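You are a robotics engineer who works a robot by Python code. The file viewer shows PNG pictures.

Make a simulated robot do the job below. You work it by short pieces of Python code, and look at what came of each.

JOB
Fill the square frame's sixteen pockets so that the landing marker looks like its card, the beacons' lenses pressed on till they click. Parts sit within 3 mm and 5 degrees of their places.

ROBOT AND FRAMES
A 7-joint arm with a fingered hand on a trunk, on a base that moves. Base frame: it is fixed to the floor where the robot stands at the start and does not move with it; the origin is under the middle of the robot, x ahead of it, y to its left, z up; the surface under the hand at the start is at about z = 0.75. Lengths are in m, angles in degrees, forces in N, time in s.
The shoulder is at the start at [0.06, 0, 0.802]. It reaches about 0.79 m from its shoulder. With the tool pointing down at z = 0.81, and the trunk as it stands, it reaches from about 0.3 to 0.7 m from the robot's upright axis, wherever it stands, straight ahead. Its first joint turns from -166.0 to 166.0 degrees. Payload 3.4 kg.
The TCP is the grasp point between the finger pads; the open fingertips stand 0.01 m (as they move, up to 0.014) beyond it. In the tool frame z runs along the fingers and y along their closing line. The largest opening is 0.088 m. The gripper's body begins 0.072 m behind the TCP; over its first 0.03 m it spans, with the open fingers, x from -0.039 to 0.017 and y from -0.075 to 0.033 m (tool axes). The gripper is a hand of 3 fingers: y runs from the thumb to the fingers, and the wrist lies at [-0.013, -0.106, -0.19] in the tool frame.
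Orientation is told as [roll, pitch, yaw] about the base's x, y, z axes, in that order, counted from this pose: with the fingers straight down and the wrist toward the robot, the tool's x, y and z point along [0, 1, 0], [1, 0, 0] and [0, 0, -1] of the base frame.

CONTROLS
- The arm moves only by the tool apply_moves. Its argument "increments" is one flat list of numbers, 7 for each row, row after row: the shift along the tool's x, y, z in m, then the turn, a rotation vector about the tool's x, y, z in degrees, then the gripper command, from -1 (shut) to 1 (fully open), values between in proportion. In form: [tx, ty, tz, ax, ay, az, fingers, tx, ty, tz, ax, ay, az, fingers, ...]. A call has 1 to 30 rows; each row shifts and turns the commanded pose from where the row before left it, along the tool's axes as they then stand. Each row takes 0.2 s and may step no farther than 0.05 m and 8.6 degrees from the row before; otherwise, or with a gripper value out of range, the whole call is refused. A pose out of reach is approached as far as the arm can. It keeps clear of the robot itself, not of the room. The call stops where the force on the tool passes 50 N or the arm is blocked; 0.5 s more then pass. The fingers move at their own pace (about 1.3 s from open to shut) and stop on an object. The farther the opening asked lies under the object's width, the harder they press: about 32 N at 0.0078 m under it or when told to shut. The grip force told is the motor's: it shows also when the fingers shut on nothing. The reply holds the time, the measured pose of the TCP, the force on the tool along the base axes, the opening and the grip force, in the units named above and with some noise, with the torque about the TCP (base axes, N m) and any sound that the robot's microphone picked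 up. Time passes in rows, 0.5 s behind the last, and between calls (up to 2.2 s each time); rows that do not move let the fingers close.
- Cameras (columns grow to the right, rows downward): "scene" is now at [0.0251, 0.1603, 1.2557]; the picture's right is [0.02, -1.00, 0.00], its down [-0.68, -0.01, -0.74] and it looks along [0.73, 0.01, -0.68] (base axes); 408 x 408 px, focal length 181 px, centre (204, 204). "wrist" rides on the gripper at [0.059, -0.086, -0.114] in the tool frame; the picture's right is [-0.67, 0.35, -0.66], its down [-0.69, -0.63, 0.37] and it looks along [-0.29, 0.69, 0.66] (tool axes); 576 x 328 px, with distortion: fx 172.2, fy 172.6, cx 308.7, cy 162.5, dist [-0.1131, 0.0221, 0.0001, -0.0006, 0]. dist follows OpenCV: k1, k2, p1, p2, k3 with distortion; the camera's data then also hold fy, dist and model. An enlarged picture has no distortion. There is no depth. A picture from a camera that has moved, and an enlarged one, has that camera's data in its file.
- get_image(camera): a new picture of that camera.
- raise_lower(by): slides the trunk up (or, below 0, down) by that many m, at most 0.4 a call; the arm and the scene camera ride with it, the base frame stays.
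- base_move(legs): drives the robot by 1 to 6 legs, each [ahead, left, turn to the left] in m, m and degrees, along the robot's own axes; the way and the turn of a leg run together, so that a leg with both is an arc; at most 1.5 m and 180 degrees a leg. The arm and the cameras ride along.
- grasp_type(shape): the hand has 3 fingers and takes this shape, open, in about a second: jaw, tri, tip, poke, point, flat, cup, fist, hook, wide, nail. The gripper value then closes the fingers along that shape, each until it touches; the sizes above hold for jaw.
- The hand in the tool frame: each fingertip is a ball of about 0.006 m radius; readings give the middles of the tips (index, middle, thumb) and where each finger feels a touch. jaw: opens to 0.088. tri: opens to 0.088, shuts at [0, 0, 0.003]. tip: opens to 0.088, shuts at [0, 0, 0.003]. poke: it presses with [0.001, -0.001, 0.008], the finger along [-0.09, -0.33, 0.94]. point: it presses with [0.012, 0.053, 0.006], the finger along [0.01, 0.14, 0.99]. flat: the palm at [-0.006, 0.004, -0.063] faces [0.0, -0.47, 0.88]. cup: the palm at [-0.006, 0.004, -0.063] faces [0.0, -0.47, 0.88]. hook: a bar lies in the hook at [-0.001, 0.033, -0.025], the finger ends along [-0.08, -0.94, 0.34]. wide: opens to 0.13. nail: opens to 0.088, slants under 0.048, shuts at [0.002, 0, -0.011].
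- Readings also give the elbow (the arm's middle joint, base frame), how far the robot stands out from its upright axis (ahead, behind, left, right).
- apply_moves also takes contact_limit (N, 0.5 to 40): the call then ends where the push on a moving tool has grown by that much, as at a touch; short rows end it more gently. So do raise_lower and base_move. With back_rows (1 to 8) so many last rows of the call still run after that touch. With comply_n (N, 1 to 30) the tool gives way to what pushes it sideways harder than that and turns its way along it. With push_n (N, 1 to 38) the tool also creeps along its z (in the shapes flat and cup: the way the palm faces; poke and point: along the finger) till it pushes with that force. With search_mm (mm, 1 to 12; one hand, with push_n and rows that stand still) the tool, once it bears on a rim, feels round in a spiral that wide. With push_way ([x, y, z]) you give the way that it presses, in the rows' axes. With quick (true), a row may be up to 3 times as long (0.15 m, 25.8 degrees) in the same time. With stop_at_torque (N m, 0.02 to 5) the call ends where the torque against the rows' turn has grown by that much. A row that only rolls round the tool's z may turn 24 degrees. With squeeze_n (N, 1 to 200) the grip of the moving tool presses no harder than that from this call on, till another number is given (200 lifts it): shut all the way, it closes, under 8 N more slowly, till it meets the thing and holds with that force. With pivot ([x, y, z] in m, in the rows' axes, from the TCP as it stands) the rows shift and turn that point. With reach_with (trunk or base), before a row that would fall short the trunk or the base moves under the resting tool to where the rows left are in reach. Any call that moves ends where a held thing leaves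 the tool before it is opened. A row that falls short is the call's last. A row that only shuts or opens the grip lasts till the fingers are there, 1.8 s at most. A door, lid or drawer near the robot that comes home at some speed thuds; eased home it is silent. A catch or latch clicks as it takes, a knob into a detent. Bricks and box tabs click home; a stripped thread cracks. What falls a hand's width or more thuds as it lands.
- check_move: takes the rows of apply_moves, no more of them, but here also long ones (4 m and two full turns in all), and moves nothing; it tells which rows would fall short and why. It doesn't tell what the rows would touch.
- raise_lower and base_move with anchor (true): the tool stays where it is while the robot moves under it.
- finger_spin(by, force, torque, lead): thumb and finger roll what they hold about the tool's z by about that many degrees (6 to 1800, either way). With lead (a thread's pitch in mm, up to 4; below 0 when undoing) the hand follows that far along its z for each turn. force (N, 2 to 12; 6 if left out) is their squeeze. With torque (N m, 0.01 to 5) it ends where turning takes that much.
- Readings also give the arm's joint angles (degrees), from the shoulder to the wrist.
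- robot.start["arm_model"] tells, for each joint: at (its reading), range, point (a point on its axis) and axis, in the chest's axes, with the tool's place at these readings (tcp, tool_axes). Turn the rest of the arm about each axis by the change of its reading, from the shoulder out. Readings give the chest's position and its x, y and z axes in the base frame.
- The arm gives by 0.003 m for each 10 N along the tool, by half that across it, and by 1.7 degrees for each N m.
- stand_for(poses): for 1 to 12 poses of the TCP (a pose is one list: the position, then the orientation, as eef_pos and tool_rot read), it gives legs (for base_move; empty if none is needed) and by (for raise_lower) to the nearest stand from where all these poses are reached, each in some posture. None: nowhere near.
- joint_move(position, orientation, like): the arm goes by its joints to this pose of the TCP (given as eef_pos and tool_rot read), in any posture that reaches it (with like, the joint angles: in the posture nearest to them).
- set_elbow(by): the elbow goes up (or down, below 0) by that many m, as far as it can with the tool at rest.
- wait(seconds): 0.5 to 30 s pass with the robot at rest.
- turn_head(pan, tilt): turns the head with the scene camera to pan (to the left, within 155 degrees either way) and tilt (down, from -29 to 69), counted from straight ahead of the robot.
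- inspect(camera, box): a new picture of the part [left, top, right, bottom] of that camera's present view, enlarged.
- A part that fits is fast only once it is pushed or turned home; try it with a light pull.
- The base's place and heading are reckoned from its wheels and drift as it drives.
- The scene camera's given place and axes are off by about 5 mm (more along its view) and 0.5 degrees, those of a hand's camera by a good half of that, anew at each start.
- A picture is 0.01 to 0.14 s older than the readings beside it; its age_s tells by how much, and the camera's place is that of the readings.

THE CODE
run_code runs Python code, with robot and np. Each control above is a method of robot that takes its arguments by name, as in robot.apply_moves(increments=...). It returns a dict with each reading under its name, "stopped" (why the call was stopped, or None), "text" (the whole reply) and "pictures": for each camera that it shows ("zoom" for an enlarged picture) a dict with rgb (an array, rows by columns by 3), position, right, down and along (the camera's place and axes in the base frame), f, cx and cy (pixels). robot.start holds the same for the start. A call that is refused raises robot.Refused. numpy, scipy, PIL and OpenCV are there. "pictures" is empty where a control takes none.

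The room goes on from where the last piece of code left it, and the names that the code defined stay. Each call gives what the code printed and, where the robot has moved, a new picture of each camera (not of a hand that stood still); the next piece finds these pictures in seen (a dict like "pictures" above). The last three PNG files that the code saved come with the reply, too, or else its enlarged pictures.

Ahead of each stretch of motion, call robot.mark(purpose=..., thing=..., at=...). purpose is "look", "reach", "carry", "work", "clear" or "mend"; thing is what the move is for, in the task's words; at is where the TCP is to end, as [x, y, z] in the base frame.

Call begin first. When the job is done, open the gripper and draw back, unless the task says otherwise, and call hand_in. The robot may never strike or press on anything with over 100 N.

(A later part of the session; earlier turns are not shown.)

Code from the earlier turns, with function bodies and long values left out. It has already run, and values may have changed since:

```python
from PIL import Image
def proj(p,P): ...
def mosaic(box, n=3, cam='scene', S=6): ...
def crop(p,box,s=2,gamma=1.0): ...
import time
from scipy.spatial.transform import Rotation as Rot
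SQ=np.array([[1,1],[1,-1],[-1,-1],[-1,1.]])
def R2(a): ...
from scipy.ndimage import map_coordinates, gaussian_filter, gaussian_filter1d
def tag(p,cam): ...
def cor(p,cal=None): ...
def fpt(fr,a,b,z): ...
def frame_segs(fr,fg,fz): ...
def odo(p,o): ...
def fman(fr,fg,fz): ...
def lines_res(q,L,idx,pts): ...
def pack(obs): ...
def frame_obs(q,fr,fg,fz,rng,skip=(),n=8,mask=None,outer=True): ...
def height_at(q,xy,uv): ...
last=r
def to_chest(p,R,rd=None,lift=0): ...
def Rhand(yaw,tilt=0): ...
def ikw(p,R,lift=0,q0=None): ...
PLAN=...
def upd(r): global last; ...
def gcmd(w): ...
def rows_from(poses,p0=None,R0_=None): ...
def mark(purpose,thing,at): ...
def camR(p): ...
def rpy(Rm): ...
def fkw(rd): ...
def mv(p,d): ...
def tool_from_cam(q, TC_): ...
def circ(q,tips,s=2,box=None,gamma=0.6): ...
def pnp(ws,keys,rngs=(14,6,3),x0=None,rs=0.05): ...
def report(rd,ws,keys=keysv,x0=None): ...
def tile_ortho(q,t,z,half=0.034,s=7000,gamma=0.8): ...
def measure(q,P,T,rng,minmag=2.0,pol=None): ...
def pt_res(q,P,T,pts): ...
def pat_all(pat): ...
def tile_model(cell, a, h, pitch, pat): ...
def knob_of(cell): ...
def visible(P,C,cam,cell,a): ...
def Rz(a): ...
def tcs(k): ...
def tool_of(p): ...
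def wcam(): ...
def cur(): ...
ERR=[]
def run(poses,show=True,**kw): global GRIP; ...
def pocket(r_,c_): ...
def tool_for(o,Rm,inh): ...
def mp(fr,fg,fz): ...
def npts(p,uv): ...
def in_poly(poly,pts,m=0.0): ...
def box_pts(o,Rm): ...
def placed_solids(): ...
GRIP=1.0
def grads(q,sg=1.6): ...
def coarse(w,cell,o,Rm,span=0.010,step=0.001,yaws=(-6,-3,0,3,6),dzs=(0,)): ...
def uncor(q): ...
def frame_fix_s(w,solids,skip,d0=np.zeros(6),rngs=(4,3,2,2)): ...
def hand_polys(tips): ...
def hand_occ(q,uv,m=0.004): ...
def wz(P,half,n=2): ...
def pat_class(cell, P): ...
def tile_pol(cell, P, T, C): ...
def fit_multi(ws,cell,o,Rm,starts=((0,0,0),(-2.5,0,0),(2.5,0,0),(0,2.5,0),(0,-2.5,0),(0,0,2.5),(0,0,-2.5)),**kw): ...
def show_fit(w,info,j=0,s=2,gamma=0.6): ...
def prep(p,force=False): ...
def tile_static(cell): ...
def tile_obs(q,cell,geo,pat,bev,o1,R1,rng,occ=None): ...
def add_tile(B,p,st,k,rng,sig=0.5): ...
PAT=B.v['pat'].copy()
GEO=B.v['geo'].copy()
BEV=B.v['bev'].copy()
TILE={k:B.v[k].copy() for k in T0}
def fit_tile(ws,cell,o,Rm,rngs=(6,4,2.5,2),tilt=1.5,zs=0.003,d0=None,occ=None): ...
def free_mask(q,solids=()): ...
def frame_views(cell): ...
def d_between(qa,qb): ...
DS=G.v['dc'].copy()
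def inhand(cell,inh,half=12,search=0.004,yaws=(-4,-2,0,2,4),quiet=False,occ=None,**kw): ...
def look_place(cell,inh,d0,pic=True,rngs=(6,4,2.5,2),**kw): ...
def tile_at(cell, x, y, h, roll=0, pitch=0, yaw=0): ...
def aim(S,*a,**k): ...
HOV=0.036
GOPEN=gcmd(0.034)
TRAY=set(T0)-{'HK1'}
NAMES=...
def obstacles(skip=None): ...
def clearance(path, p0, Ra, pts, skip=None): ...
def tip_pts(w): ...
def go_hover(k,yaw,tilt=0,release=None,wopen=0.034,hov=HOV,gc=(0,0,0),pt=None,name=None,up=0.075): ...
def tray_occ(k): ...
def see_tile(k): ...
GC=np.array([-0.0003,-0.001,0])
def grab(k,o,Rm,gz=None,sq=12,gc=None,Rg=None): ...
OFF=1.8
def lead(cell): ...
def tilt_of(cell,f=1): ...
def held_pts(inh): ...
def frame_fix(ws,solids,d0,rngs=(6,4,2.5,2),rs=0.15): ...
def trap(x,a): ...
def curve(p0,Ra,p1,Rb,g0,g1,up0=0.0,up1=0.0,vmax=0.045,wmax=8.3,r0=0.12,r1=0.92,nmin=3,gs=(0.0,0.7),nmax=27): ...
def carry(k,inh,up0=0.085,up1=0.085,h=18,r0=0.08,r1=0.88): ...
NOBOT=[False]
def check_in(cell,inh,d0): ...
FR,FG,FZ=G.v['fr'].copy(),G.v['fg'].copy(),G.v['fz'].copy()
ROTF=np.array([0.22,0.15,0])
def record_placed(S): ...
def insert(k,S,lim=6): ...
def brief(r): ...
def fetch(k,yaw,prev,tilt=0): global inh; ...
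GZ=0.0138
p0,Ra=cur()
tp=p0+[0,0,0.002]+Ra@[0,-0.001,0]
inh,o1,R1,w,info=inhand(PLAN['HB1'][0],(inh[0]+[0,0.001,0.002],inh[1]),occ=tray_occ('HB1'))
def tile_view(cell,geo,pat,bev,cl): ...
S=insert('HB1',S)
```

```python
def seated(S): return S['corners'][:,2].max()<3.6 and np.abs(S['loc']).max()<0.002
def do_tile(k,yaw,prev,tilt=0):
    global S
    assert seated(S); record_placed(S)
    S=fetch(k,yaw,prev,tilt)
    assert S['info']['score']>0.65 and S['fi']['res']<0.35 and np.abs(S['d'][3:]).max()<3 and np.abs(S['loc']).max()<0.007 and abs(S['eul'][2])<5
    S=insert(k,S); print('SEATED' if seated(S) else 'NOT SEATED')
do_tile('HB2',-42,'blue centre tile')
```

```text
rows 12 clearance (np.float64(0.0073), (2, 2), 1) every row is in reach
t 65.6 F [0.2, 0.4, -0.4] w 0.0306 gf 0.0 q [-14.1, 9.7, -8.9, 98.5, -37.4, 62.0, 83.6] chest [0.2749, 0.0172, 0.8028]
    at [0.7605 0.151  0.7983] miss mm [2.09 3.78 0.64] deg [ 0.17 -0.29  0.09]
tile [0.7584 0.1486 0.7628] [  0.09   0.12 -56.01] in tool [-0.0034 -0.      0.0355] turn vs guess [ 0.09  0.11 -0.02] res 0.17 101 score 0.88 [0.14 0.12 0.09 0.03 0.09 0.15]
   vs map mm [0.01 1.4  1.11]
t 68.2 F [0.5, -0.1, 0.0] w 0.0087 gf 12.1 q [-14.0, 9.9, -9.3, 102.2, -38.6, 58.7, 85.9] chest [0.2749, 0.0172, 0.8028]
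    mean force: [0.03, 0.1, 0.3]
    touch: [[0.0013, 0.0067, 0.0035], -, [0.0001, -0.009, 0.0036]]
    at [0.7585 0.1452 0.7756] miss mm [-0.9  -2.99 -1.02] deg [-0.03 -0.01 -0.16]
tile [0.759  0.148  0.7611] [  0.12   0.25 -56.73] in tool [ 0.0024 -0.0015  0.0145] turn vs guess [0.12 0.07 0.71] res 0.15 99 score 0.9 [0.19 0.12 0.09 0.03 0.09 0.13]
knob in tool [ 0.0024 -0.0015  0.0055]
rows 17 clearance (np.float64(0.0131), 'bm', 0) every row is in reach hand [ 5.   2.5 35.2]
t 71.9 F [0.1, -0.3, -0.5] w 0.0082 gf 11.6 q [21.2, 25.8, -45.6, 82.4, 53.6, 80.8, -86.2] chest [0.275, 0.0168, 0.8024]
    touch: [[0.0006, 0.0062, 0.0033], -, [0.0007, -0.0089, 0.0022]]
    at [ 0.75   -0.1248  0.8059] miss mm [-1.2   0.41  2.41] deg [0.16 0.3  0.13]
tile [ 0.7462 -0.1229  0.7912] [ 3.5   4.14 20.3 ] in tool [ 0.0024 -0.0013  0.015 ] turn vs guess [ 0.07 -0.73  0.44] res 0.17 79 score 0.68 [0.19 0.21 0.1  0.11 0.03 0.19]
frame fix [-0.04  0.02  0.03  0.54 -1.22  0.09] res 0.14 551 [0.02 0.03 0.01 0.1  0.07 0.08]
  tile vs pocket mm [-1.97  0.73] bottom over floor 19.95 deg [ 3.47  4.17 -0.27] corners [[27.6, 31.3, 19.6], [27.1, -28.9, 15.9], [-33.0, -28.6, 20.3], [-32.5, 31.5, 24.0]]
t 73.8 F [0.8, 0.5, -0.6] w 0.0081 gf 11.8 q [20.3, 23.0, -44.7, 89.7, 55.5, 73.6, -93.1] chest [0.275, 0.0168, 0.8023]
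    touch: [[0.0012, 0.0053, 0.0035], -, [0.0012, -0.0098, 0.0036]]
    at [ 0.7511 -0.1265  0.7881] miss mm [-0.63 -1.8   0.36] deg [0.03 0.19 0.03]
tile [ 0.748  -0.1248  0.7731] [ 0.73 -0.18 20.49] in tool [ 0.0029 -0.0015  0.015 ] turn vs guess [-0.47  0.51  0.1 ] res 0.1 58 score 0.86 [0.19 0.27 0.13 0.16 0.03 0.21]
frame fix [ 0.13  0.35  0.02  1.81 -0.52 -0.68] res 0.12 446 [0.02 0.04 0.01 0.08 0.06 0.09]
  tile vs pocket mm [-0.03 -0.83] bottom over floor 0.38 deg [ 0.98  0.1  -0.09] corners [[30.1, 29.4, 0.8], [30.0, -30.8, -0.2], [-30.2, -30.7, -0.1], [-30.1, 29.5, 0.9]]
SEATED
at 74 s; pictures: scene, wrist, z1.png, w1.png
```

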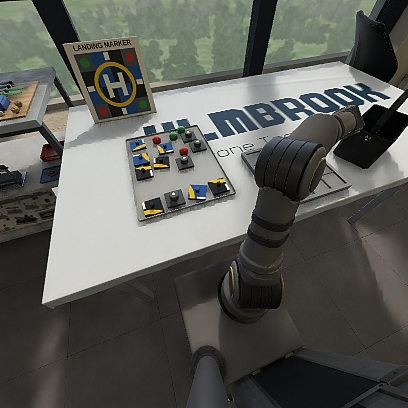

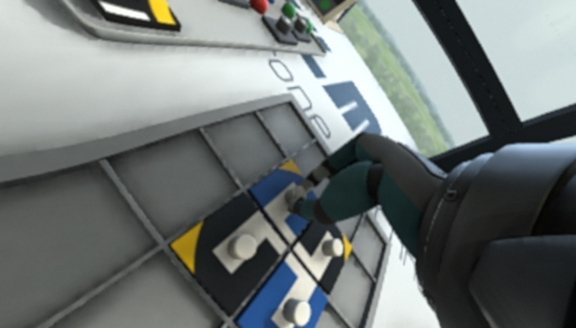

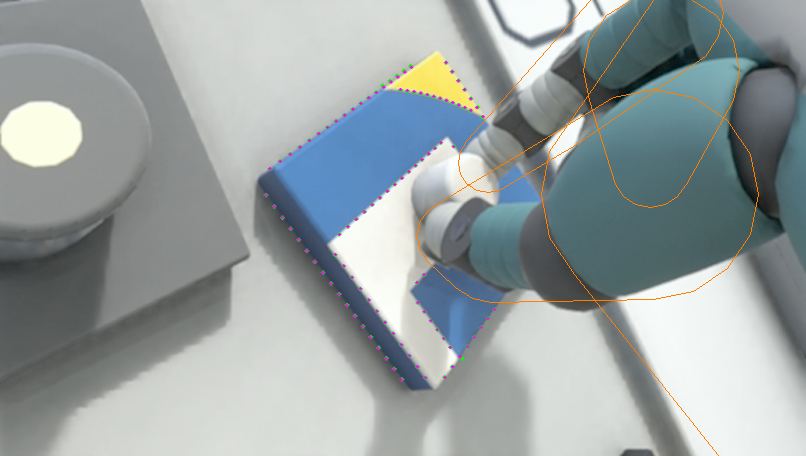

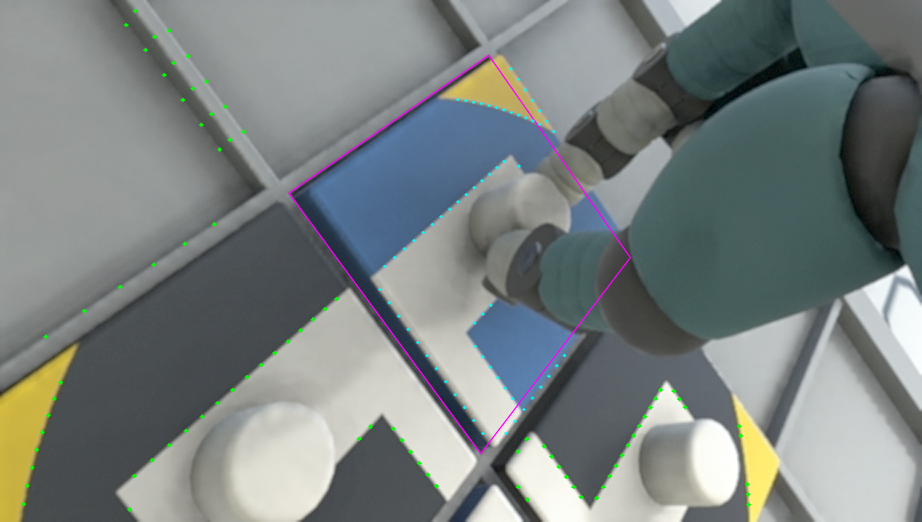

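```python
KEEP=0.45
def grab(k,o,Rm,gz=None,sq=12,gc=None,Rg=None):
    gz=GZ if gz is None else gz; gc=GC if gc is None else gc
    p0,Ra=cur(); Rg=Ra if Rg is None else Rg
    tp=o+[0,0,gz-0.003]-Rg@(gc+[0,0,0.003]); d=tp-p0
    d[:2]+=KEEP*((p0-ERR[-1][2])[:2]-(o[:2]-TILE[k][:2])*0.7); tp=p0+d
    path=[(p0+d*np.array([a,a,b]),Rg,GRIP) for a,b in((0.7,0.35),(1,0.8),(1,1))]+[(tp,Rg,GRIP),(tp,Rg,-1.0)]
    mark('reach',NAMES[k],tp); r=run(path,squeeze_n=sq)
    pt_,Rt_=cur()
    inh,o1,R1,w,info=inhand(PLAN[k][0],(Rt_.T@(o-pt_),Rt_.T@Rm),occ=tray_occ(k))
    print('knob in tool',(inh[0]+inh[1]@[0,0,0.009]).round(4))
    Image.fromarray(show_fit(w,info,0,1.4)).save('z1.png'); return inh
def insert(k,S,lim=6,keep=None):
    cell=S['cell']; lx,ly=lead(cell); t=np.array(tilt_of(cell)); keep=KEEP if keep is None else keep
    back=np.r_[np.clip(keep*(S['pt']-ERR[-1][2])[:2],-0.001,0.001),0]
    wps=[(-OFF,13.0,1),(-OFF,8.6,1),(-OFF,6.9,1),(0.2,6.7,1),(OFF-0.2,6.5,1),(OFF-0.4,4.1,0.45),(0.7,1.4,0)]
    path=[]
    for a,h,f in wps:
        tp,tR=aim(S,lx*a,ly*a,h,*(t*f)); path.append((tp+back,tR,-1.0))
    mark('carry',NAMES[k],path[-1][0]); r=run(path,contact_limit=lim)
    return check_in(cell,S['inh'],S['d'])
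def fetch(k,yaw,prev,tilt=0):
    global inh
    r=go_hover(k,yaw,tilt,release=prev,gc=GC); assert not r['stopped']
    o,Rm,info=see_tile(k); assert info['score']>0.65 and np.linalg.norm(o[:2]-TILE[k][:2])<0.005
    inh=grab(k,o,Rm); kn=inh[0]+inh[1]@[0,0,0.009]
    assert abs(kn[0])<0.003 and last['gripper_force']>4
    r=carry(k,inh); assert not r['stopped']
    return look_place(PLAN[k][0],inh,np.r_[ROTF,0,0,0],rngs=(9,6,4,2.5,2))
do_tile('B4',28,'blue centre tile')
```

```text
rows 12 clearance (np.float64(0.0076), (1, 1), 1) every row is in reach
t 78.8 F [1.3, 0.1, 0.5] w 0.0309 gf 0.1 q [2.6, -26.3, 2.1, 134.6, 9.2, 35.1, -13.6] chest [0.2746, 0.0171, 0.8024]
    at [0.6256 0.1768 0.7931] miss mm [ 1.75 -2.11 -4.54] deg [-0.24 -0.38  0.13]
tile [0.6233 0.1779 0.7611] [-0.12  0.21 86.87] in tool [ 0.0023 -0.0016  0.0321] turn vs guess [ 0.01 -0.25  0.11] res 0.11 114 score 0.96 [0.14 0.1  0.06 0.07 0.02 0.12]
   vs map mm [ 0.25 -0.23 -0.62]
t 81.2 F [-1.3, 0.3, -0.8] w 0.0074 gf 12.4 q [2.2, -25.0, 2.3, 137.1, 9.5, 31.3, -13.7] chest [0.2746, 0.0171, 0.8024]
    mean force: [0.09, 0.01, 0.16]
    touch: [[0.0003, 0.0045, 0.0031], -, [-0.0003, -0.0091, 0.0026]]
    at [0.6243 0.1797 0.7754] miss mm [-0.51  1.88  0.57] deg [0.01 0.06 0.04]
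tile [0.6223 0.1794 0.7618] [-0.1   0.11 89.43] in tool [ 0.0008 -0.0019  0.0137] turn vs guess [-0.05  0.11 -2.56] res 0.13 111 score 0.94 [0.16 0.16 0.07 0.08 0.02 0.1 ]
knob in tool [ 0.0008 -0.0018  0.0047]
rows 17 clearance (np.float64(0.012), 'K4', 0) every row is in reach hand [  5.2   1.4 -40.5]
t 85.0 F [-0.1, 0.4, 0.4] w 0.0033 gf 11.9 q [37.9, -4.9, -26.7, 113.0, 7.1, 36.2, -6.4] chest [0.2747, 0.0168, 0.8028]
    touch: [[0.0008, 0.0059, 0.0047], -, [0.0005, -0.0084, 0.0032]]
    at [ 0.6535 -0.2317  0.8051] miss mm [ 1.5  -0.62  2.25] deg [-0.04 -0.15 -0.06]
tile [ 0.6539 -0.2284  0.7916] [ 4.95 -3.01 16.66] in tool [ 0.0015 -0.0015  0.0137] turn vs guess [ 1.11 -0.34  3.95] res 0.14 102 score 0.81 [0.21 0.14 0.06 0.04 0.07 0.11]
frame fix [ 0.35 -0.01  0.05 -0.61 -1.65 -0.28] res 0.11 380 [0.07 0.05 0.02 0.15 0.2  0.1 ]
  tile vs pocket mm [ 2.37 -0.52] bottom over floor 19.46 deg [ 5.28 -3.12 -3.91] corners [[34.9, 28.3, 23.9], [31.1, -31.6, 18.3], [-28.9, -27.5, 15.1], [-25.1, 32.4, 20.6]]
t 87.1 F [0.3, 3.1, -0.3] w 0.0054 gf 12.0 q [37.5, -5.7, -27.4, 117.0, 7.7, 31.2, -12.5] chest [0.2747, 0.0171, 0.8028]
    touch: [[0.0015, 0.0062, 0.0041], -, [0.0013, -0.0073, 0.0027]]
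    stopped in row 7: the force on the tool changed by as much as was asked; the commanded pose now lies on the row's line, as far along as the tool got
    at [ 0.6486 -0.2339  0.7911] miss mm [-3.04 -1.52  3.72] deg [ 2.47 -0.91 -0.03]
tile [ 0.649  -0.2337  0.7759] [ 0.59 -2.7  25.87] in tool [-0.0002  0.0001  0.0152] turn vs guess [-1.28  0.49 -5.39] res 0.53 59 score 0.44 [0.53 0.36 0.1  0.14 0.22 0.33]
frame fix [ 0.17 -0.26  0.03 -0.89 -0.55 -1.7 ] res 0.16 381 [0.06 0.05 0.02 0.12 0.15 0.08]
  tile vs pocket mm [-3.57 -3.19] bottom over floor 2.66 deg [ 0.63 -3.01  5.29] corners [[24.1, 29.7, 4.6], [29.7, -30.2, 3.9], [-30.2, -35.8, 0.7], [-35.8, 24.2, 1.4]]
NOT SEATED
at 87 s; pictures: scene, wrist, z1.png, w1.png
```

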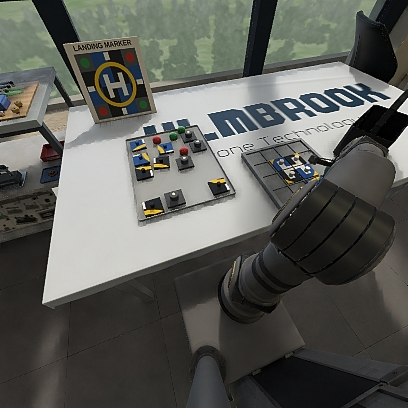

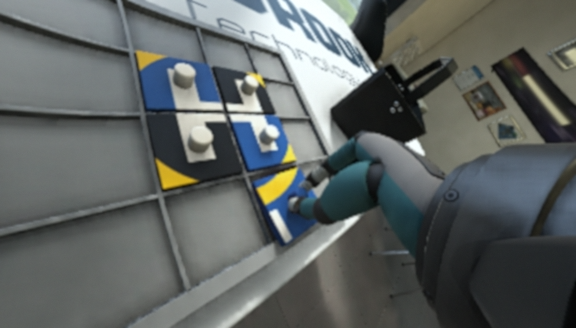

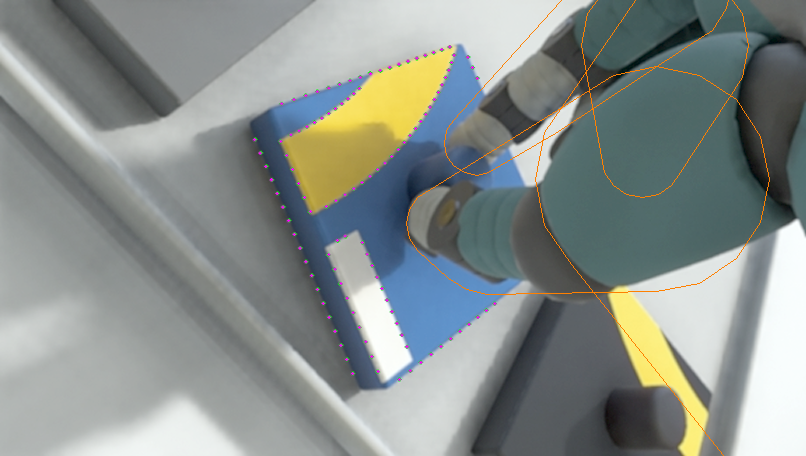

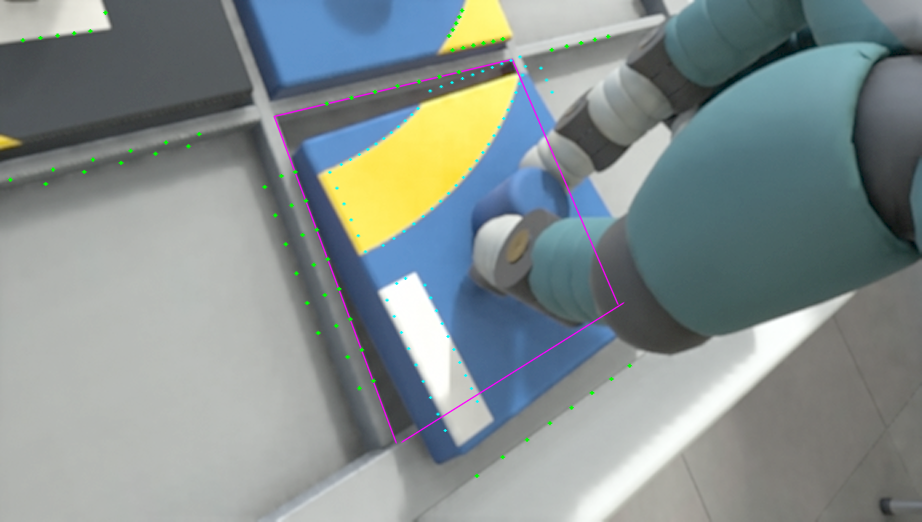

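```python
inh0=S['inh']; print(last['fingertips'])
pt_,Rt_=cur(); o=pt_+Rt_@np.array([0.0015,-0.0015,0.0125]); Rm=Rt_@inh0[1]
w=wz(box_pts(o,Rm),12)
o2,R2_=coarse(w,(3,2),o,Rm,0.005,yaws=(-9,-6,-3,0,3,6,9,12),dzs=(-0.002,0,0.002)); o3,R3,info=fit_multi([w],(3,2),o2,R2_,tilt=4,zs=0.003)
S=look_place((3,2),(Rt_.T@(o3-pt_),Rt_.T@R3),S['d'],tilt=3)
```

```text
[[0.0012, 0.0078, 0.0037], [-0.0075, -0.0021, -0.0489], [0.001, -0.0116, 0.0031]]
tile [ 0.6416 -0.2247  0.779 ] [-2.99 -7.56 24.26] in tool [ 0.0027 -0.0112  0.012 ] turn vs guess [-0.06  0.44 -0.07] res 0.32 87 score 0.52 [0.27 0.18 0.1  0.06 0.1  0.17]
frame fix [ 0.2  -0.27  0.02 -0.92 -0.59 -1.66] res 0.16 348 [0.06 0.05 0.02 0.14 0.15 0.09]
  tile vs pocket mm [-7.35  7.87] bottom over floor 5.89 deg [-2.91 -7.89  3.67] corners [[22.1, 39.4, 8.5], [25.6, -20.7, 11.5], [-34.0, -24.5, 3.3], [-37.4, 35.6, 0.2]]
at 87 s; pictures: w1.png
```

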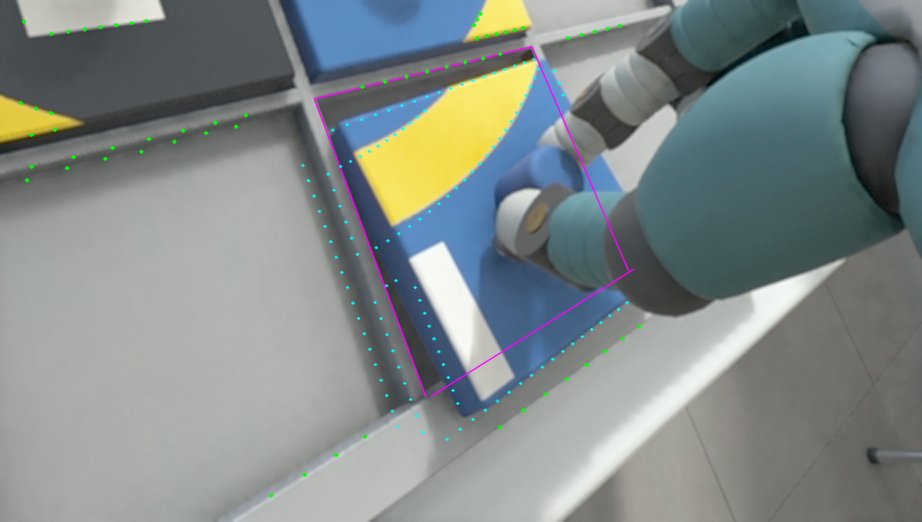

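```python
def colour_maps(q):
    if 'cm' not in q:
        im=q['rgb'].astype(np.float32); r_,g_,b_=im[...,0],im[...,1],im[...,2]; mx=im.max(-1)+1
        ye=np.clip(((np.minimum(r_,g_*1.15)-b_)/mx-0.15)/0.2,0,1); bl=np.clip(((b_-r_)/mx-0.2)/0.15,0,1); lum=im.mean(-1)/255
        q['cm']=[gaussian_filter(a,1.5) for a in (ye,bl,lum)]
    return q['cm']
def search_grip(w,cell,inh,span=(7.5,7.5,12),tr=0.0015):
    # turn the tile about the pinch point; score by printed colours and outline
    q=cor(w); pt_,Rt_=tool_of(w); o=pt_+Rt_@inh[0]; Rm=Rt_@inh[1]; piv=o+Rm@[0,0,0.009]; ye,bl,lum=colour_maps(q); gr=grads(q,2.0)
    u=np.linspace(-0.0285,0.0285,26); Gd=np.array([(a,b,0) for a in u for b in u]); cls=pat_class(cell,Gd) if knob_of(cell)[0]<0.01 else np.zeros(len(Gd),int)
    cl=Rm.T@(q['position']-o); rk,hk=knob_of(cell); ok=~hand_occ(q,proj(q,Gd@Rm.T+o),0.01); v=cl-Gd
    for z in np.linspace(0,hk,6): ok&=np.hypot(*(Gd+v*(z/v[:,2])[:,None])[:,:2].T)>rk+0.002
    Gd,cls=Gd[ok],cls[ok]
    P,T,C,Nn,okk,pol,wt=tile_view(cell,GEO,PAT,BEV,cl); okk&=~hand_occ(q,proj(q,P@Rm.T+o),0.01); P,T=P[okk],T[okk]
    D=np.array([(a,b,c) for a in(-tr,0,tr) for b in(-tr,0,tr) for c in(-tr,0,tr)]); res=[]
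    for a in np.arange(-span[0],span[0]+.1,2.5):
        for b in np.arange(-span[1],span[1]+.1,2.5):
            for c in np.arange(-span[2],span[2]+.1,1.5):
                Q=Rot.from_euler('xyz',[a,b,c],degrees=True).as_matrix(); R1=Q@Rm; o1=piv+Q@(o-piv)
                uv=proj(q,(Gd@R1.T+o1)[None]+D[:,None])-0.5; ix=[uv[...,1],uv[...,0]]; y_=map_coordinates(ye,ix,order=0); l_=map_coordinates(lum,ix,order=0); s=0
                if (cls==2).any(): s=s+y_[:,cls==2].mean(1)-y_[:,cls!=2].mean(1)*3
                if (cls==1).any(): s=s+l_[:,cls==1].mean(1)-l_[:,cls==0].mean(1)
                Pw=P@R1.T+o1; d=proj(q,Pw+T@R1.T*1e-4)-proj(q,Pw); d/=np.linalg.norm(d,axis=1,keepdims=True); uv=proj(q,Pw[None]+D[:,None])-0.5; ix=[uv[...,1],uv[...,0]]; e=0
                for gx,gy in gr: e=e+(-map_coordinates(gx,ix,order=0)*d[:,1]+map_coordinates(gy,ix,order=0)*d[:,0])**2
                e=np.sqrt(e/3); s=s+(e/(e+3)).mean(1)*1.5; j=s.argmax(); res.append((s[j],o1+D[j],R1))
    res.sort(key=lambda x:-x[0]); best=None
    for s,o1,R1 in res[:6]:
        c=fit_tile([w],cell,o1,R1,tilt=2.5,zs=0.0015,rngs=(5,4,2.5,2))
        if best is None or c[2]['score']>best[2]['score']: best=c
    return best
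inhG=(np.array([0.0015,-0.0015,0.013]),Rt_.T@Rz(FR[2]))
t0=time.time(); o3,R3,info=search_grip(w,(3,2),inhG); print(time.time()-t0,info['score'])
S=look_place((3,2),(Rt_.T@(o3-pt_),Rt_.T@R3),S['d'],tilt=2,search=0)
```

```text
5.544719457626343 0.7887579421358163
tile [ 0.6472 -0.2318  0.7781] [ 0.93  8.09 23.35] in tool [ 0.0003 -0.0025  0.013 ] turn vs guess [-0.02 -0.1   0.02] res 0.1 96 score 0.79 [0.2  0.13 0.06 0.04 0.07 0.1 ]
frame fix [ 0.18 -0.24  0.03 -0.85 -0.57 -1.65] res 0.17 380 [0.06 0.05 0.02 0.12 0.15 0.08]
  tile vs pocket mm [-4.67 -0.77] bottom over floor 4.99 deg [0.99 7.79 2.79] corners [[22.4, 30.9, 1.4], [25.1, -29.3, 0.4], [-34.5, -32.2, 8.6], [-37.3, 28.0, 9.6]]
at 87 s; pictures: w1.png
```

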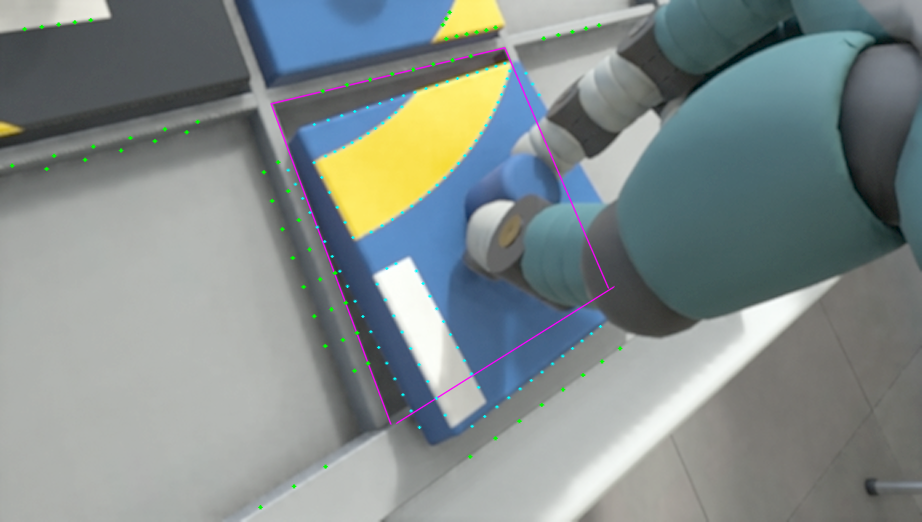

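```python
wps=[(-6,-0.2,6.6,0.5,7.8,1.2),(-3.5,0,6.7,0,7.8,0),(-0.5,0,6.7,0,7.8,0),(1.6,0,6.6,0,7.8,0),(1.5,0,4.0,0,3.9,0),(0.8,0,1.4,0,0,0)]
path=[(*aim(S,*a),-1.0) for a in wps]
mark('mend','blue edge tile',path[-1][0]); r=run(path,contact_limit=6)
def check_in(cell,inh,d0):
    NOBOT[0]=True
    try:
        S=look_place(cell,inh,d0,tilt=1.0,zs=0.001,search=0)
        if S['info']['score']<0.75 or S['info']['res']>0.25:
            pt_,Rt_=tool_of(S['w']); o3,R3,info=search_grip(S['w'],cell,inh,span=(10,10,7.5))
            if info['score']>S['info']['score']: S=look_place(cell,(Rt_.T@(o3-pt_),Rt_.T@R3),S['d'],tilt=1.5,zs=0.001,search=0)
        return S
    finally: NOBOT[0]=False
S=check_in((3,2),S['inh'],S['d']); print(seated(S))
```

```text
t 89.1 F [-2.6, 0.4, -1.5] w 0.0058 gf 12.0 q [37.7, -7.0, -26.8, 119.5, 9.0, 27.0, -10.3] chest [0.2745, 0.0169, 0.8027]
    touch: [[0.0011, 0.0059, 0.0039], -, [0.0, -0.0082, 0.0041]]
    stopped in row 6: the force on the tool changed by as much as was asked; the commanded pose now lies on the row's line, as far along as the tool got
    at [ 0.6528 -0.2315  0.7896] miss mm [1.18 0.26 2.07] deg [-1.63  3.81  0.1 ]
tile [ 0.6521 -0.23    0.7763] [ 0.93  4.27 21.61] in tool [-0.0005 -0.0022  0.0132] turn vs guess [ 1.02  0.77 -0.72] res 0.08 72 score 0.95 [0.23 0.18 0.07 0.12 0.19 0.27]
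frame fix [ 0.27 -0.01  0.04 -0.02 -1.25  0.13] res 0.19 394 [0.05 0.04 0.02 0.12 0.14 0.07]
  tile vs pocket mm [ 0.7  -1.41] bottom over floor 4.63 deg [1.17 4.17 1.07] corners [[29.5, 29.5, 3.1], [30.5, -30.8, 1.8], [-29.6, -31.9, 6.2], [-30.6, 28.3, 7.4]]
False
at 89 s; pictures: scene, wrist, w1.png
```

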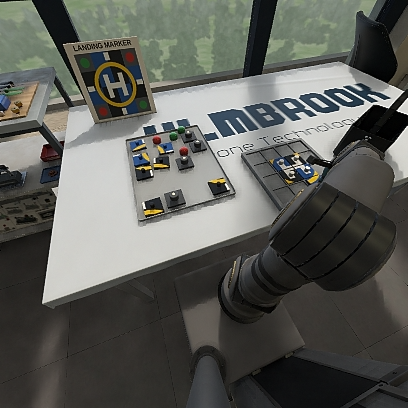

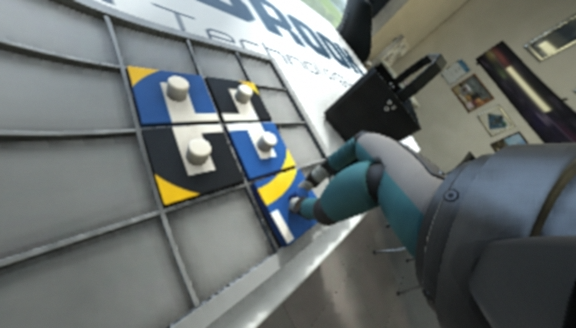

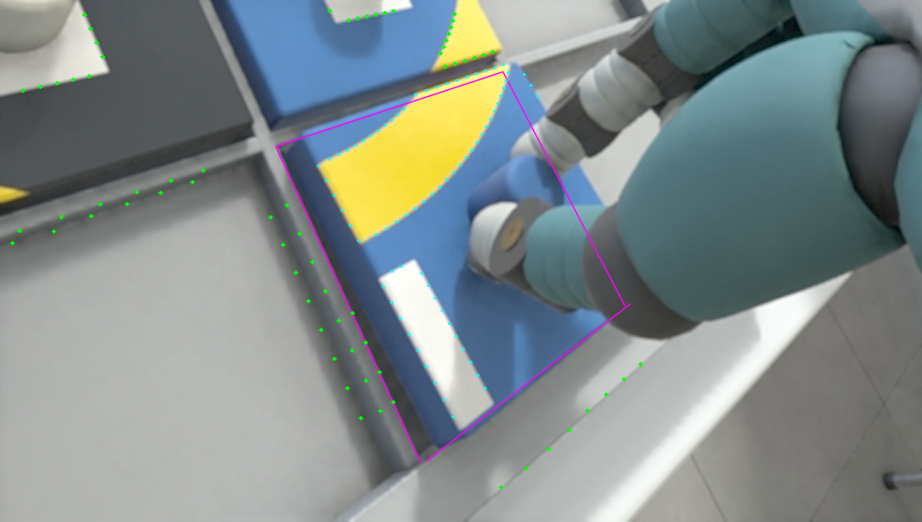

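```python
wps=[(0.0,-0.3,4.7,1.0,4.2,0.3),(0.0,0.1,3.2,0.5,2.1,0.0),(0.0,0.0,1.2,0,0,0)]
path=[(*aim(S,*a),-1.0) for a in wps]
mark('mend','blue edge tile',path[-1][0]); r=run(path,contact_limit=7)
S=check_in((3,2),S['inh'],S['d']); print(seated(S))
```

```text
t 90.2 F [-3.4, 1.0, 1.5] w 0.0059 gf 12.0 q [36.1, -8.9, -29.7, 123.3, 15.7, 22.1, -15.5] chest [0.2744, 0.0169, 0.8029]
    touch: [[0.0015, 0.0067, 0.0043], -, [-0.0001, -0.0085, 0.0026]]
    at [ 0.6536 -0.2307  0.7869] miss mm [ 3.02 -0.19  0.72] deg [ 0.08 -0.27 -0.14]
tile [ 0.6539 -0.2292  0.7737] [-0.74 -0.08 20.63] in tool [-0.0006 -0.0023  0.0131] turn vs guess [-0.33 -0.28 -0.31] res 0.07 72 score 0.95 [0.23 0.19 0.07 0.14 0.19 0.27]
frame fix [ 0.57  0.28 -0.01 -1.42 -2.09  0.71] res 0.21 406 [0.05 0.04 0.02 0.1  0.12 0.08]
  tile vs pocket mm [ 0.58 -0.7 ] bottom over floor 1.81 deg [-0.11 -0.02  0.02] corners [[30.7, 29.4, 1.8], [30.7, -30.8, 1.9], [-29.5, -30.8, 1.9], [-29.5, 29.4, 1.7]]
True
at 90 s; pictures: scene, wrist, w1.png
```

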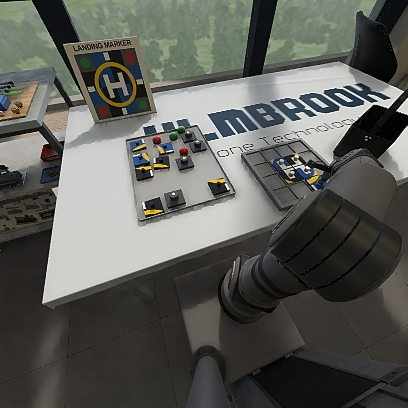

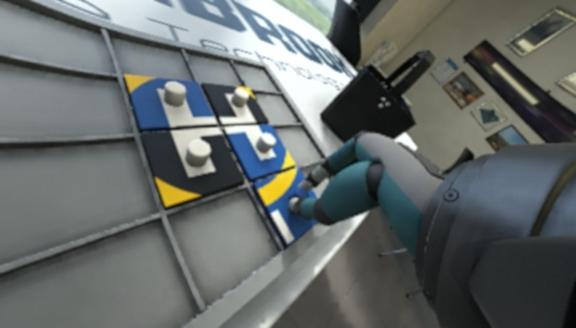

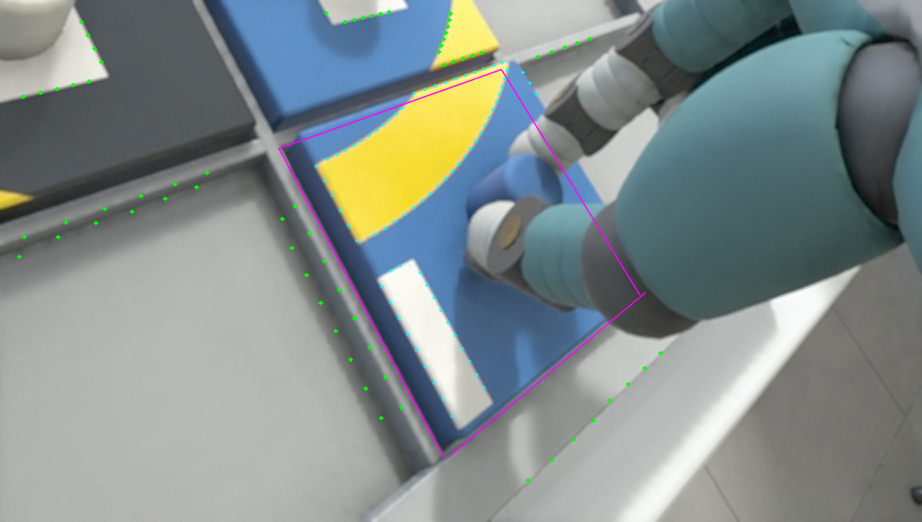

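```python
KEEP=0.2; OFF=2.1; SQN=16
def down(tp,tR,g,dz=0.022): return [(tp+[0,0,z*dz],tR,g) for z in (0.55,0.18,0.0)]
def curve2(p0,Ra,tp,tR,g0,g1,up0,up1,dz=0.022,**kw):
    c=curve(p0,Ra,tp+[0,0,dz],tR,g0,g1,up0=up0,up1=up1-dz,nmax=25,**kw)
    # no stop at the joint between arc and descent
    while len(c)>2 and np.linalg.norm(c[-1][0]-c[-2][0])<0.006 and np.degrees(Rot.from_matrix(c[-3][1].T@c[-1][1]).magnitude())<8.3: c.pop(-2); break
    return c+down(tp,tR,g1,dz)
def go_hover(k,yaw,tilt=0,release=None,wopen=0.034,hov=HOV,gc=(0,0,0),pt=None,name=None,up=0.075):
    g=gcmd(wopen); p0,Ra=cur()
    if release is not None:
        mark('clear',release,p0+[0,0,0.02]); gr=max(gcmd(last['width']+0.018),GOPEN); pre=[(p0,Ra,gr)]
    else: pre=[]; gr=GRIP
    Rg=Rhand(yaw,tilt); tp=(np.r_[TILE[k][:2],GEO[0]+hov] if pt is None else pt)-Rg@np.array(gc)
    path=curve2(p0,Ra,tp,Rg,gr,g,up,up-0.02,dz=0.018,gs=(0.2,0.7))
    cl=clearance(path,p0,Ra,tip_pts(wopen),skip=k); ck=robot.check_move(increments=rows_from(path,p0,Ra))['text'].split('\n')[0]
    print('rows',len(path),'clearance',cl,ck); assert 'every row is in reach' in ck
    if pre: run(pre,show=False)
    mark('reach',name or NAMES[k],tp); return run(path)
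def carry(k,inh,up0=0.085,up1=0.075,h=17,r0=0.08,r1=0.95):
    cell=PLAN[k][0]; lx,ly=lead(cell)
    tp,tR=tool_for(*tile_at(cell,-lx*OFF,-ly*OFF,h,*tilt_of(cell)),inh); p0,Ra=cur()
    lift=[(p0+[0,0,0.004],Ra,-1.0),(p0+[0,0,0.013],Ra,-1.0)]
    path=lift+curve2(lift[-1][0],Ra,tp,tR,-1,-1,up0-0.013,up1,r0=r0,r1=r1)
    cl=clearance(path[2:],lift[-1][0],Ra,held_pts(inh),skip=k); ck=robot.check_move(increments=rows_from(path,p0,Ra))['text'].split('\n')[0]
    print('rows',len(path),'clearance',cl,ck,'hand',rpy(tR).round(1)); assert 'every row is in reach' in ck and cl[0]>0.003
    mark('carry',NAMES[k],tp); r=run(path); TRAY.discard(k); return r
def robust_look(cell,inh,d0,**kw):
    S=look_place(cell,inh,d0,search=0,**kw)
    if S['info']['score']<0.72 or S['info']['res']>0.25:
        pt_,Rt_=tool_of(S['w']); o3,R3,info=search_grip(S['w'],cell,inh,span=(5,5,12))
        if info['score']>S['info']['score']+0.02: S=look_place(cell,(Rt_.T@(o3-pt_),Rt_.T@R3),S['d'],search=0)
    return S
def entry_err(S):
    lx,ly=lead(S['cell']); return S['corners'][:,:2].mean(0)-np.array([-lx,-ly])*OFF
def insert(k,S,lim=7):
    cell=S['cell']; lx,ly=lead(cell); t=np.array(tilt_of(cell)); wps=[(-OFF,13.0,1)]
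    if np.abs(entry_err(S)).max()>1.5 or abs(S['eul'][2])>1.2:
        path=[(*aim(S,-lx*OFF,-ly*OFF,h,*t),-1.0) for h in (max(S['h']*1000-1.5,14.5),13.0)]
        mark('carry',NAMES[k],path[-1][0]); r=run(path,contact_limit=lim); assert not r['stopped']
        S=robust_look(cell,S['inh'],S['d']); wps=[(-OFF,11.5,1)]
        assert S['info']['score']>0.6 and np.abs(entry_err(S)).max()<3.5 and abs(S['eul'][2])<4
    wps+=[(-OFF,8.8,1),(-OFF,6.9,1),(0.0,6.7,1),(1.6,6.5,1),(1.4,4.1,0.45),(0.7,1.4,0)]
    path=[(*aim(S,lx*a,ly*a,h,*(t*f)),-1.0) for a,h,f in wps]
    mark('carry',NAMES[k],path[-1][0]); r=run(path,contact_limit=lim)
    return check_in(cell,S['inh'],S['d'])
def scene_check(skip=()):
    global DS
    m=prep(tag(mosaic([236,134,372,214],n=1),'scene')); Image.fromarray(crop(m,[0,0,760,520],1.6,0.7)).save('z2.png'); return m
def fetch(k,yaw,prev,tilt=0,sc=False):
    global inh,MS
    r=go_hover(k,yaw,tilt,release=prev,gc=GC); assert not r['stopped']
    if sc: MS=scene_check()
    o,Rm,info=see_tile(k); assert info['score']>0.65 and np.linalg.norm(o[:2]-TILE[k][:2])<0.005
    inh=grab(k,o,Rm,sq=SQN); kn=inh[0]+inh[1]@[0,0,0.009]
    assert abs(kn[0])<0.003 and last['gripper_force']>4
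    r=carry(k,inh); assert not r['stopped']
    return robust_look(PLAN[k][0],inh,np.r_[ROTF,0,0,0],rngs=(9,6,4,2.5,2))
def do_tile(k,yaw,prev,tilt=0,sc=False):
    global S
    assert seated(S); record_placed(S)
    S=fetch(k,yaw,prev,tilt,sc)
    assert S['info']['score']>0.6 and S['fi']['res']<0.35 and np.abs(S['d'][3:]).max()<3.5 and np.abs(S['loc']).max()<0.008 and abs(S['eul'][2])<7
    S=insert(k,S); print('SEATED' if seated(S) else 'NOT SEATED')
do_tile('K4',43,'blue edge tile')
```

```text
rows 17 clearance (np.float64(0.0075), (3, 2), 0) every row is in reach
t 95.8 F [0.1, -0.5, 0.2] w 0.0347 gf 0.0 q [-1.7, -21.1, -20.7, 128.2, 23.3, 45.7, -54.1] chest [0.2746, 0.017, 0.8028]
    at [0.6486 0.1082 0.8005] miss mm [-1.63  1.19  2.81] deg [0.24 0.49 0.03]
tile [0.6495 0.1062 0.7626] [1.4000e-01 9.0000e-02 1.1032e+02] in tool [-0.0024 -0.0006  0.0379] turn vs guess [ 0.16 -0.03 -0.1 ] res 0.05 72 score 0.96 [0.15 0.14 0.09 0.08 0.03 0.12]
   vs map mm [-0.26  0.09  0.9 ]
t 98.8 F [-0.4, 0.6, -0.5] w 0.0077 gf 7.8 q [-2.8, -19.6, -22.6, 131.4, 25.7, 41.7, -57.9] chest [0.2747, 0.017, 0.8028]
    mean force: [-0.01, 0.13, -0.05]
    touch: [[-0.0003, 0.0039, 0.003], -, [-0.0004, -0.0087, 0.0026]]
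    at [0.6488 0.1074 0.7746] miss mm [-0.9   0.04 -1.76] deg [-0.02 -0.02 -0.22]
tile [0.648 0.104 0.761] [  0.38   0.26 114.37] in tool [-0.002  -0.0028  0.0136] turn vs guess [ 0.32 -0.09 -4.05] res 0.06 63 score 0.97 [0.21 0.25 0.11 0.08 0.04 0.11]
knob in tool [-0.0019 -0.0028  0.0046]
rows 20 clearance (np.float64(0.0245), (1, 1), 14) every row is in reach hand [ -4.5  -2.8 -50.7]
t 103.2 F [0.5, -0.2, -0.4] w 0.0084 gf 7.4 q [39.6, -2.2, 16.5, 112.2, -40.9, 51.3, 67.8] chest [0.2749, 0.017, 0.8028]
    touch: [[0.0013, 0.0043, 0.0039], -, [0.0001, -0.0092, 0.0018]]
    at [ 0.7305 -0.0635  0.8026] miss mm [1.43 2.02 0.79] deg [-0.09 -0.3   0.33]
tile [ 0.7273 -0.0637  0.7879] [-0.66  2.84 14.68] in tool [-0.0014 -0.0026  0.0147] turn vs guess [3.43 1.81 6.3 ] res 0.2 63 score 0.77 [0.23 0.19 0.12 0.03 0.1  0.11]
frame fix [ 0.15 -0.06  0.04 -0.12 -0.44  0.28] res 0.17 365 [0.04 0.03 0.02 0.16 0.07 0.14]
  tile vs pocket mm [ 1.25 -0.3 ] bottom over floor 16.52 deg [-0.53  2.75 -5.87] corners [[33.7, 26.5, 14.8], [27.6, -33.4, 15.3], [-32.2, -27.2, 18.2], [-26.1, 32.7, 17.7]]
t 104.0 F [-0.2, 0.3, -0.5] w 0.0084 gf 7.4 q [39.5, -4.5, 16.2, 116.3, -43.9, 46.5, 65.0] chest [0.2748, 0.017, 0.8028]
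    touch: [[0.0006, 0.0043, 0.0043], -, [-0.0004, -0.0092, 0.001]]
    at [ 0.7274 -0.0653  0.7993] miss mm [-0.94 -1.07  0.29] deg [ 0.21 -0.22 -0.01]
tile [ 0.7241 -0.0676  0.7835] [-4.54  3.86 20.6 ] in tool [-0.0022 -0.0023  0.016 ] turn vs guess [-0.47 -0.25 -0.07] res 0.1 58 score 0.74 [0.21 0.19 0.13 0.03 0.1  0.1 ]
frame fix [ 0.26 -0.11  0.03  0.45  0.28  0.79] res 0.17 407 [0.02 0.02 0.02 0.09 0.05 0.1 ]
  tile vs pocket mm [-2.22 -2.2 ] bottom over floor 12.45 deg [-4.33  3.66  0.05] corners [[27.0, 27.1, 8.3], [27.4, -33.0, 12.8], [-32.8, -33.0, 16.6], [-33.1, 27.0, 12.1]]
t 106.4 F [0.2, 1.1, 0.3] w 0.0 gf 6.3 q [40.1, -4.6, 14.5, 117.3, -38.7, 42.3, 63.4] chest [0.2748, 0.0171, 0.8028]
    stopped in row 7: the held thing left the tool; the commanded pose is now the measured one
    at [ 0.7306 -0.0629  0.7902] miss mm [2.04 0.17 1.65] deg [-0.19  0.17 -0.35]
tile [ 0.7284 -0.0619  0.7741] [-0.31  0.41 20.37] in tool [-0.0004 -0.0032  0.0159] turn vs guess [ 0.01  0.03 -0.15] res 0.06 5 score 0.13 [0.99 0.98 2.19 1.04 1.52 0.98]
frame fix [ 0.13 -0.06  0.14 -0.82  0.6  -1.05] res 0.18 342 [0.03 0.02 0.02 0.14 0.07 0.1 ]
  tile vs pocket mm [2.78 2.14] bottom over floor 1.47 deg [-0.21  0.31 -0.09] corners [[32.9, 32.2, 1.2], [32.8, -28.1, 1.4], [-27.4, -28.0, 1.7], [-27.3, 32.3, 1.5]]
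tile [ 0.7262 -0.0705  0.7734] [-0.25  2.41 21.04] in tool [-0.0081  0.0013  0.0171] turn vs guess [1.49 1.1  0.82] res 0.03 16 score 0.46 [1.16 0.5  0.61 0.18 0.87 0.83]
frame fix [ 0.14 -0.08  0.15 -0.96  0.59 -1.02] res 0.16 377 [0.02 0.02 0.02 0.09 0.05 0.09]
  tile vs pocket mm [-2.39 -5.11] bottom over floor 0.76 deg [-0.15  2.28  0.59] corners [[27.0, 25.3, -0.5], [27.6, -34.9, -0.4], [-32.6, -35.6, 2.0], [-33.2, 24.7, 1.9]]
NOT SEATED
at 106 s; pictures: scene, wrist, z1.png, w1.png
```

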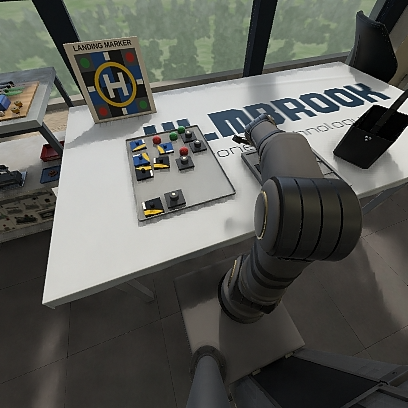

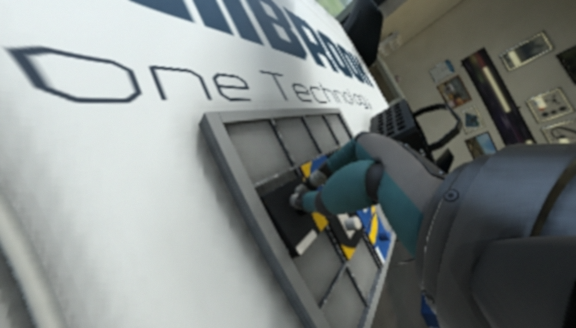

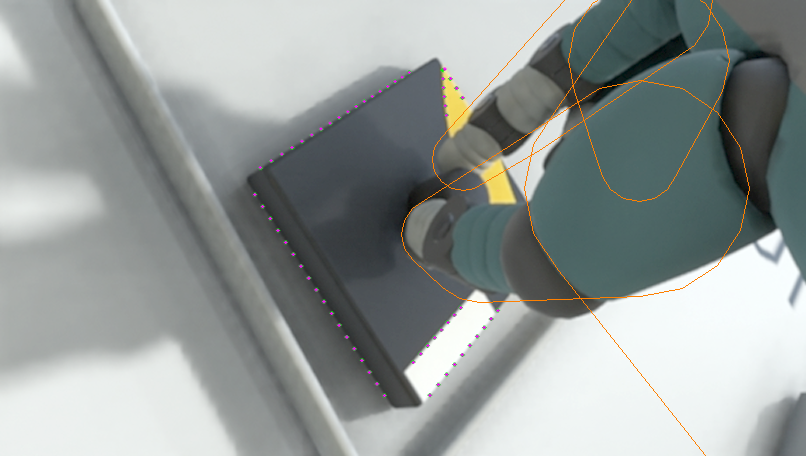

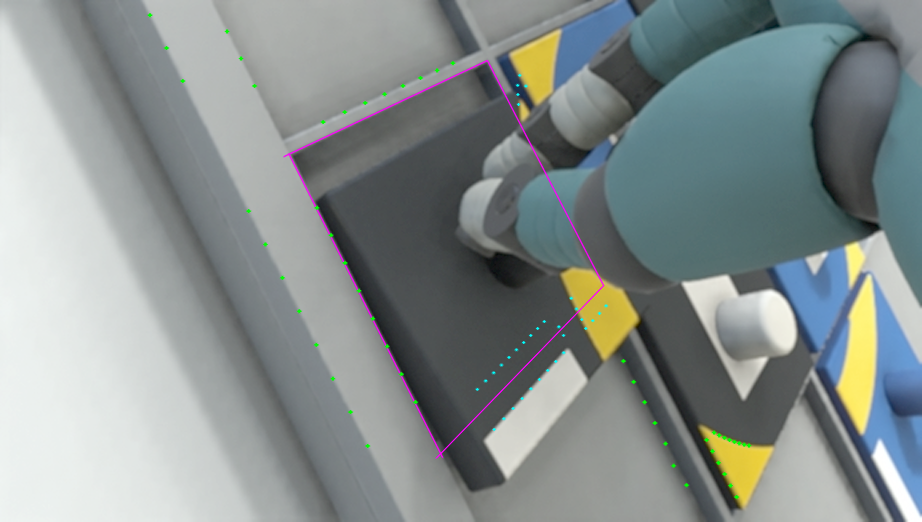

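```python
print(last['fingertips'])
p0,Ra=cur(); Rg=Rhand(rpy(Ra)[2]); dn=np.r_[R2(FR[2])@np.array([-0.012,0]),0]; tp=p0+dn+[0,0,0.02]
mark('mend','black edge tile',tp)
r=run([(p0+[0,0,0.005],Ra,-0.9),(p0+[0,0,0.012],Ra,-0.5),(p0+dn*0.5+[0,0,0.018],Rg,GOPEN),(tp,Rg,GOPEN),(tp,Rg,GOPEN)])
def find_lying(cell,d0,cands):
    pt_,Rt_=cur(); o,Rm=tile_at(cell,*cands[len(cands)//2]); w=wz(box_pts(o,Rm),22); out=[]
    for c in cands:
        o,Rm=tile_at(cell,*c); o=o-d0[3:]/1000; out.append(fit_tile([w],cell,o,Rm,tilt=2,zs=0.0015))
    out.sort(key=lambda c:-c[2]['score']*min(1,c[2]['tot']/50)); o,Rm,info=out[0]
    return look_place(cell,(Rt_.T@(o-pt_),Rt_.T@Rm),d0,search=0,tilt=2,zs=0.0015)
S=find_lying((1,0),S['d'],[(x_,y_,3.6,0,7,yw) for x_ in np.arange(-18,-5,2) for y_ in (-1,1) for yw in (-1.5,1.5)])
```

```text
[[0.0013, 0.0043, 0.0044], [-0.0066, -0.0036, -0.04], [0.0004, -0.0062, 0.003]]
t 107.8 F [-0.2, -0.2, -0.1] w 0.0332 gf 0.0 q [40.3, -7.3, 11.5, 115.2, -29.0, 45.1, 53.1] chest [0.2748, 0.017, 0.8028]
    at [ 0.7188 -0.0671  0.8096] miss mm [-0.6   0.   -0.53] deg [-0.11  0.19 -0.02]
tile [ 0.7164 -0.0687  0.7758] [-0.9   8.05 21.6 ] in tool [-0.0027 -0.0005  0.0339] turn vs guess [0.6  0.48 0.03] res 0.25 57 score 0.67 [0.33 0.4  0.16 0.04 0.12 0.17]
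frame fix [ 0.12 -0.15  0.17 -0.72  0.34 -0.9 ] res 0.17 404 [0.03 0.02 0.02 0.11 0.08 0.1 ]
  tile vs pocket mm [-10.53  -0.32] bottom over floor 3.39 deg [-0.85  7.87  1.18] corners [[17.2, 30.2, -1.2], [18.6, -30.0, -0.3], [-41.1, -31.2, 8.0], [-42.4, 29.0, 7.1]]
at 108 s; pictures: scene, wrist, w1.png
```

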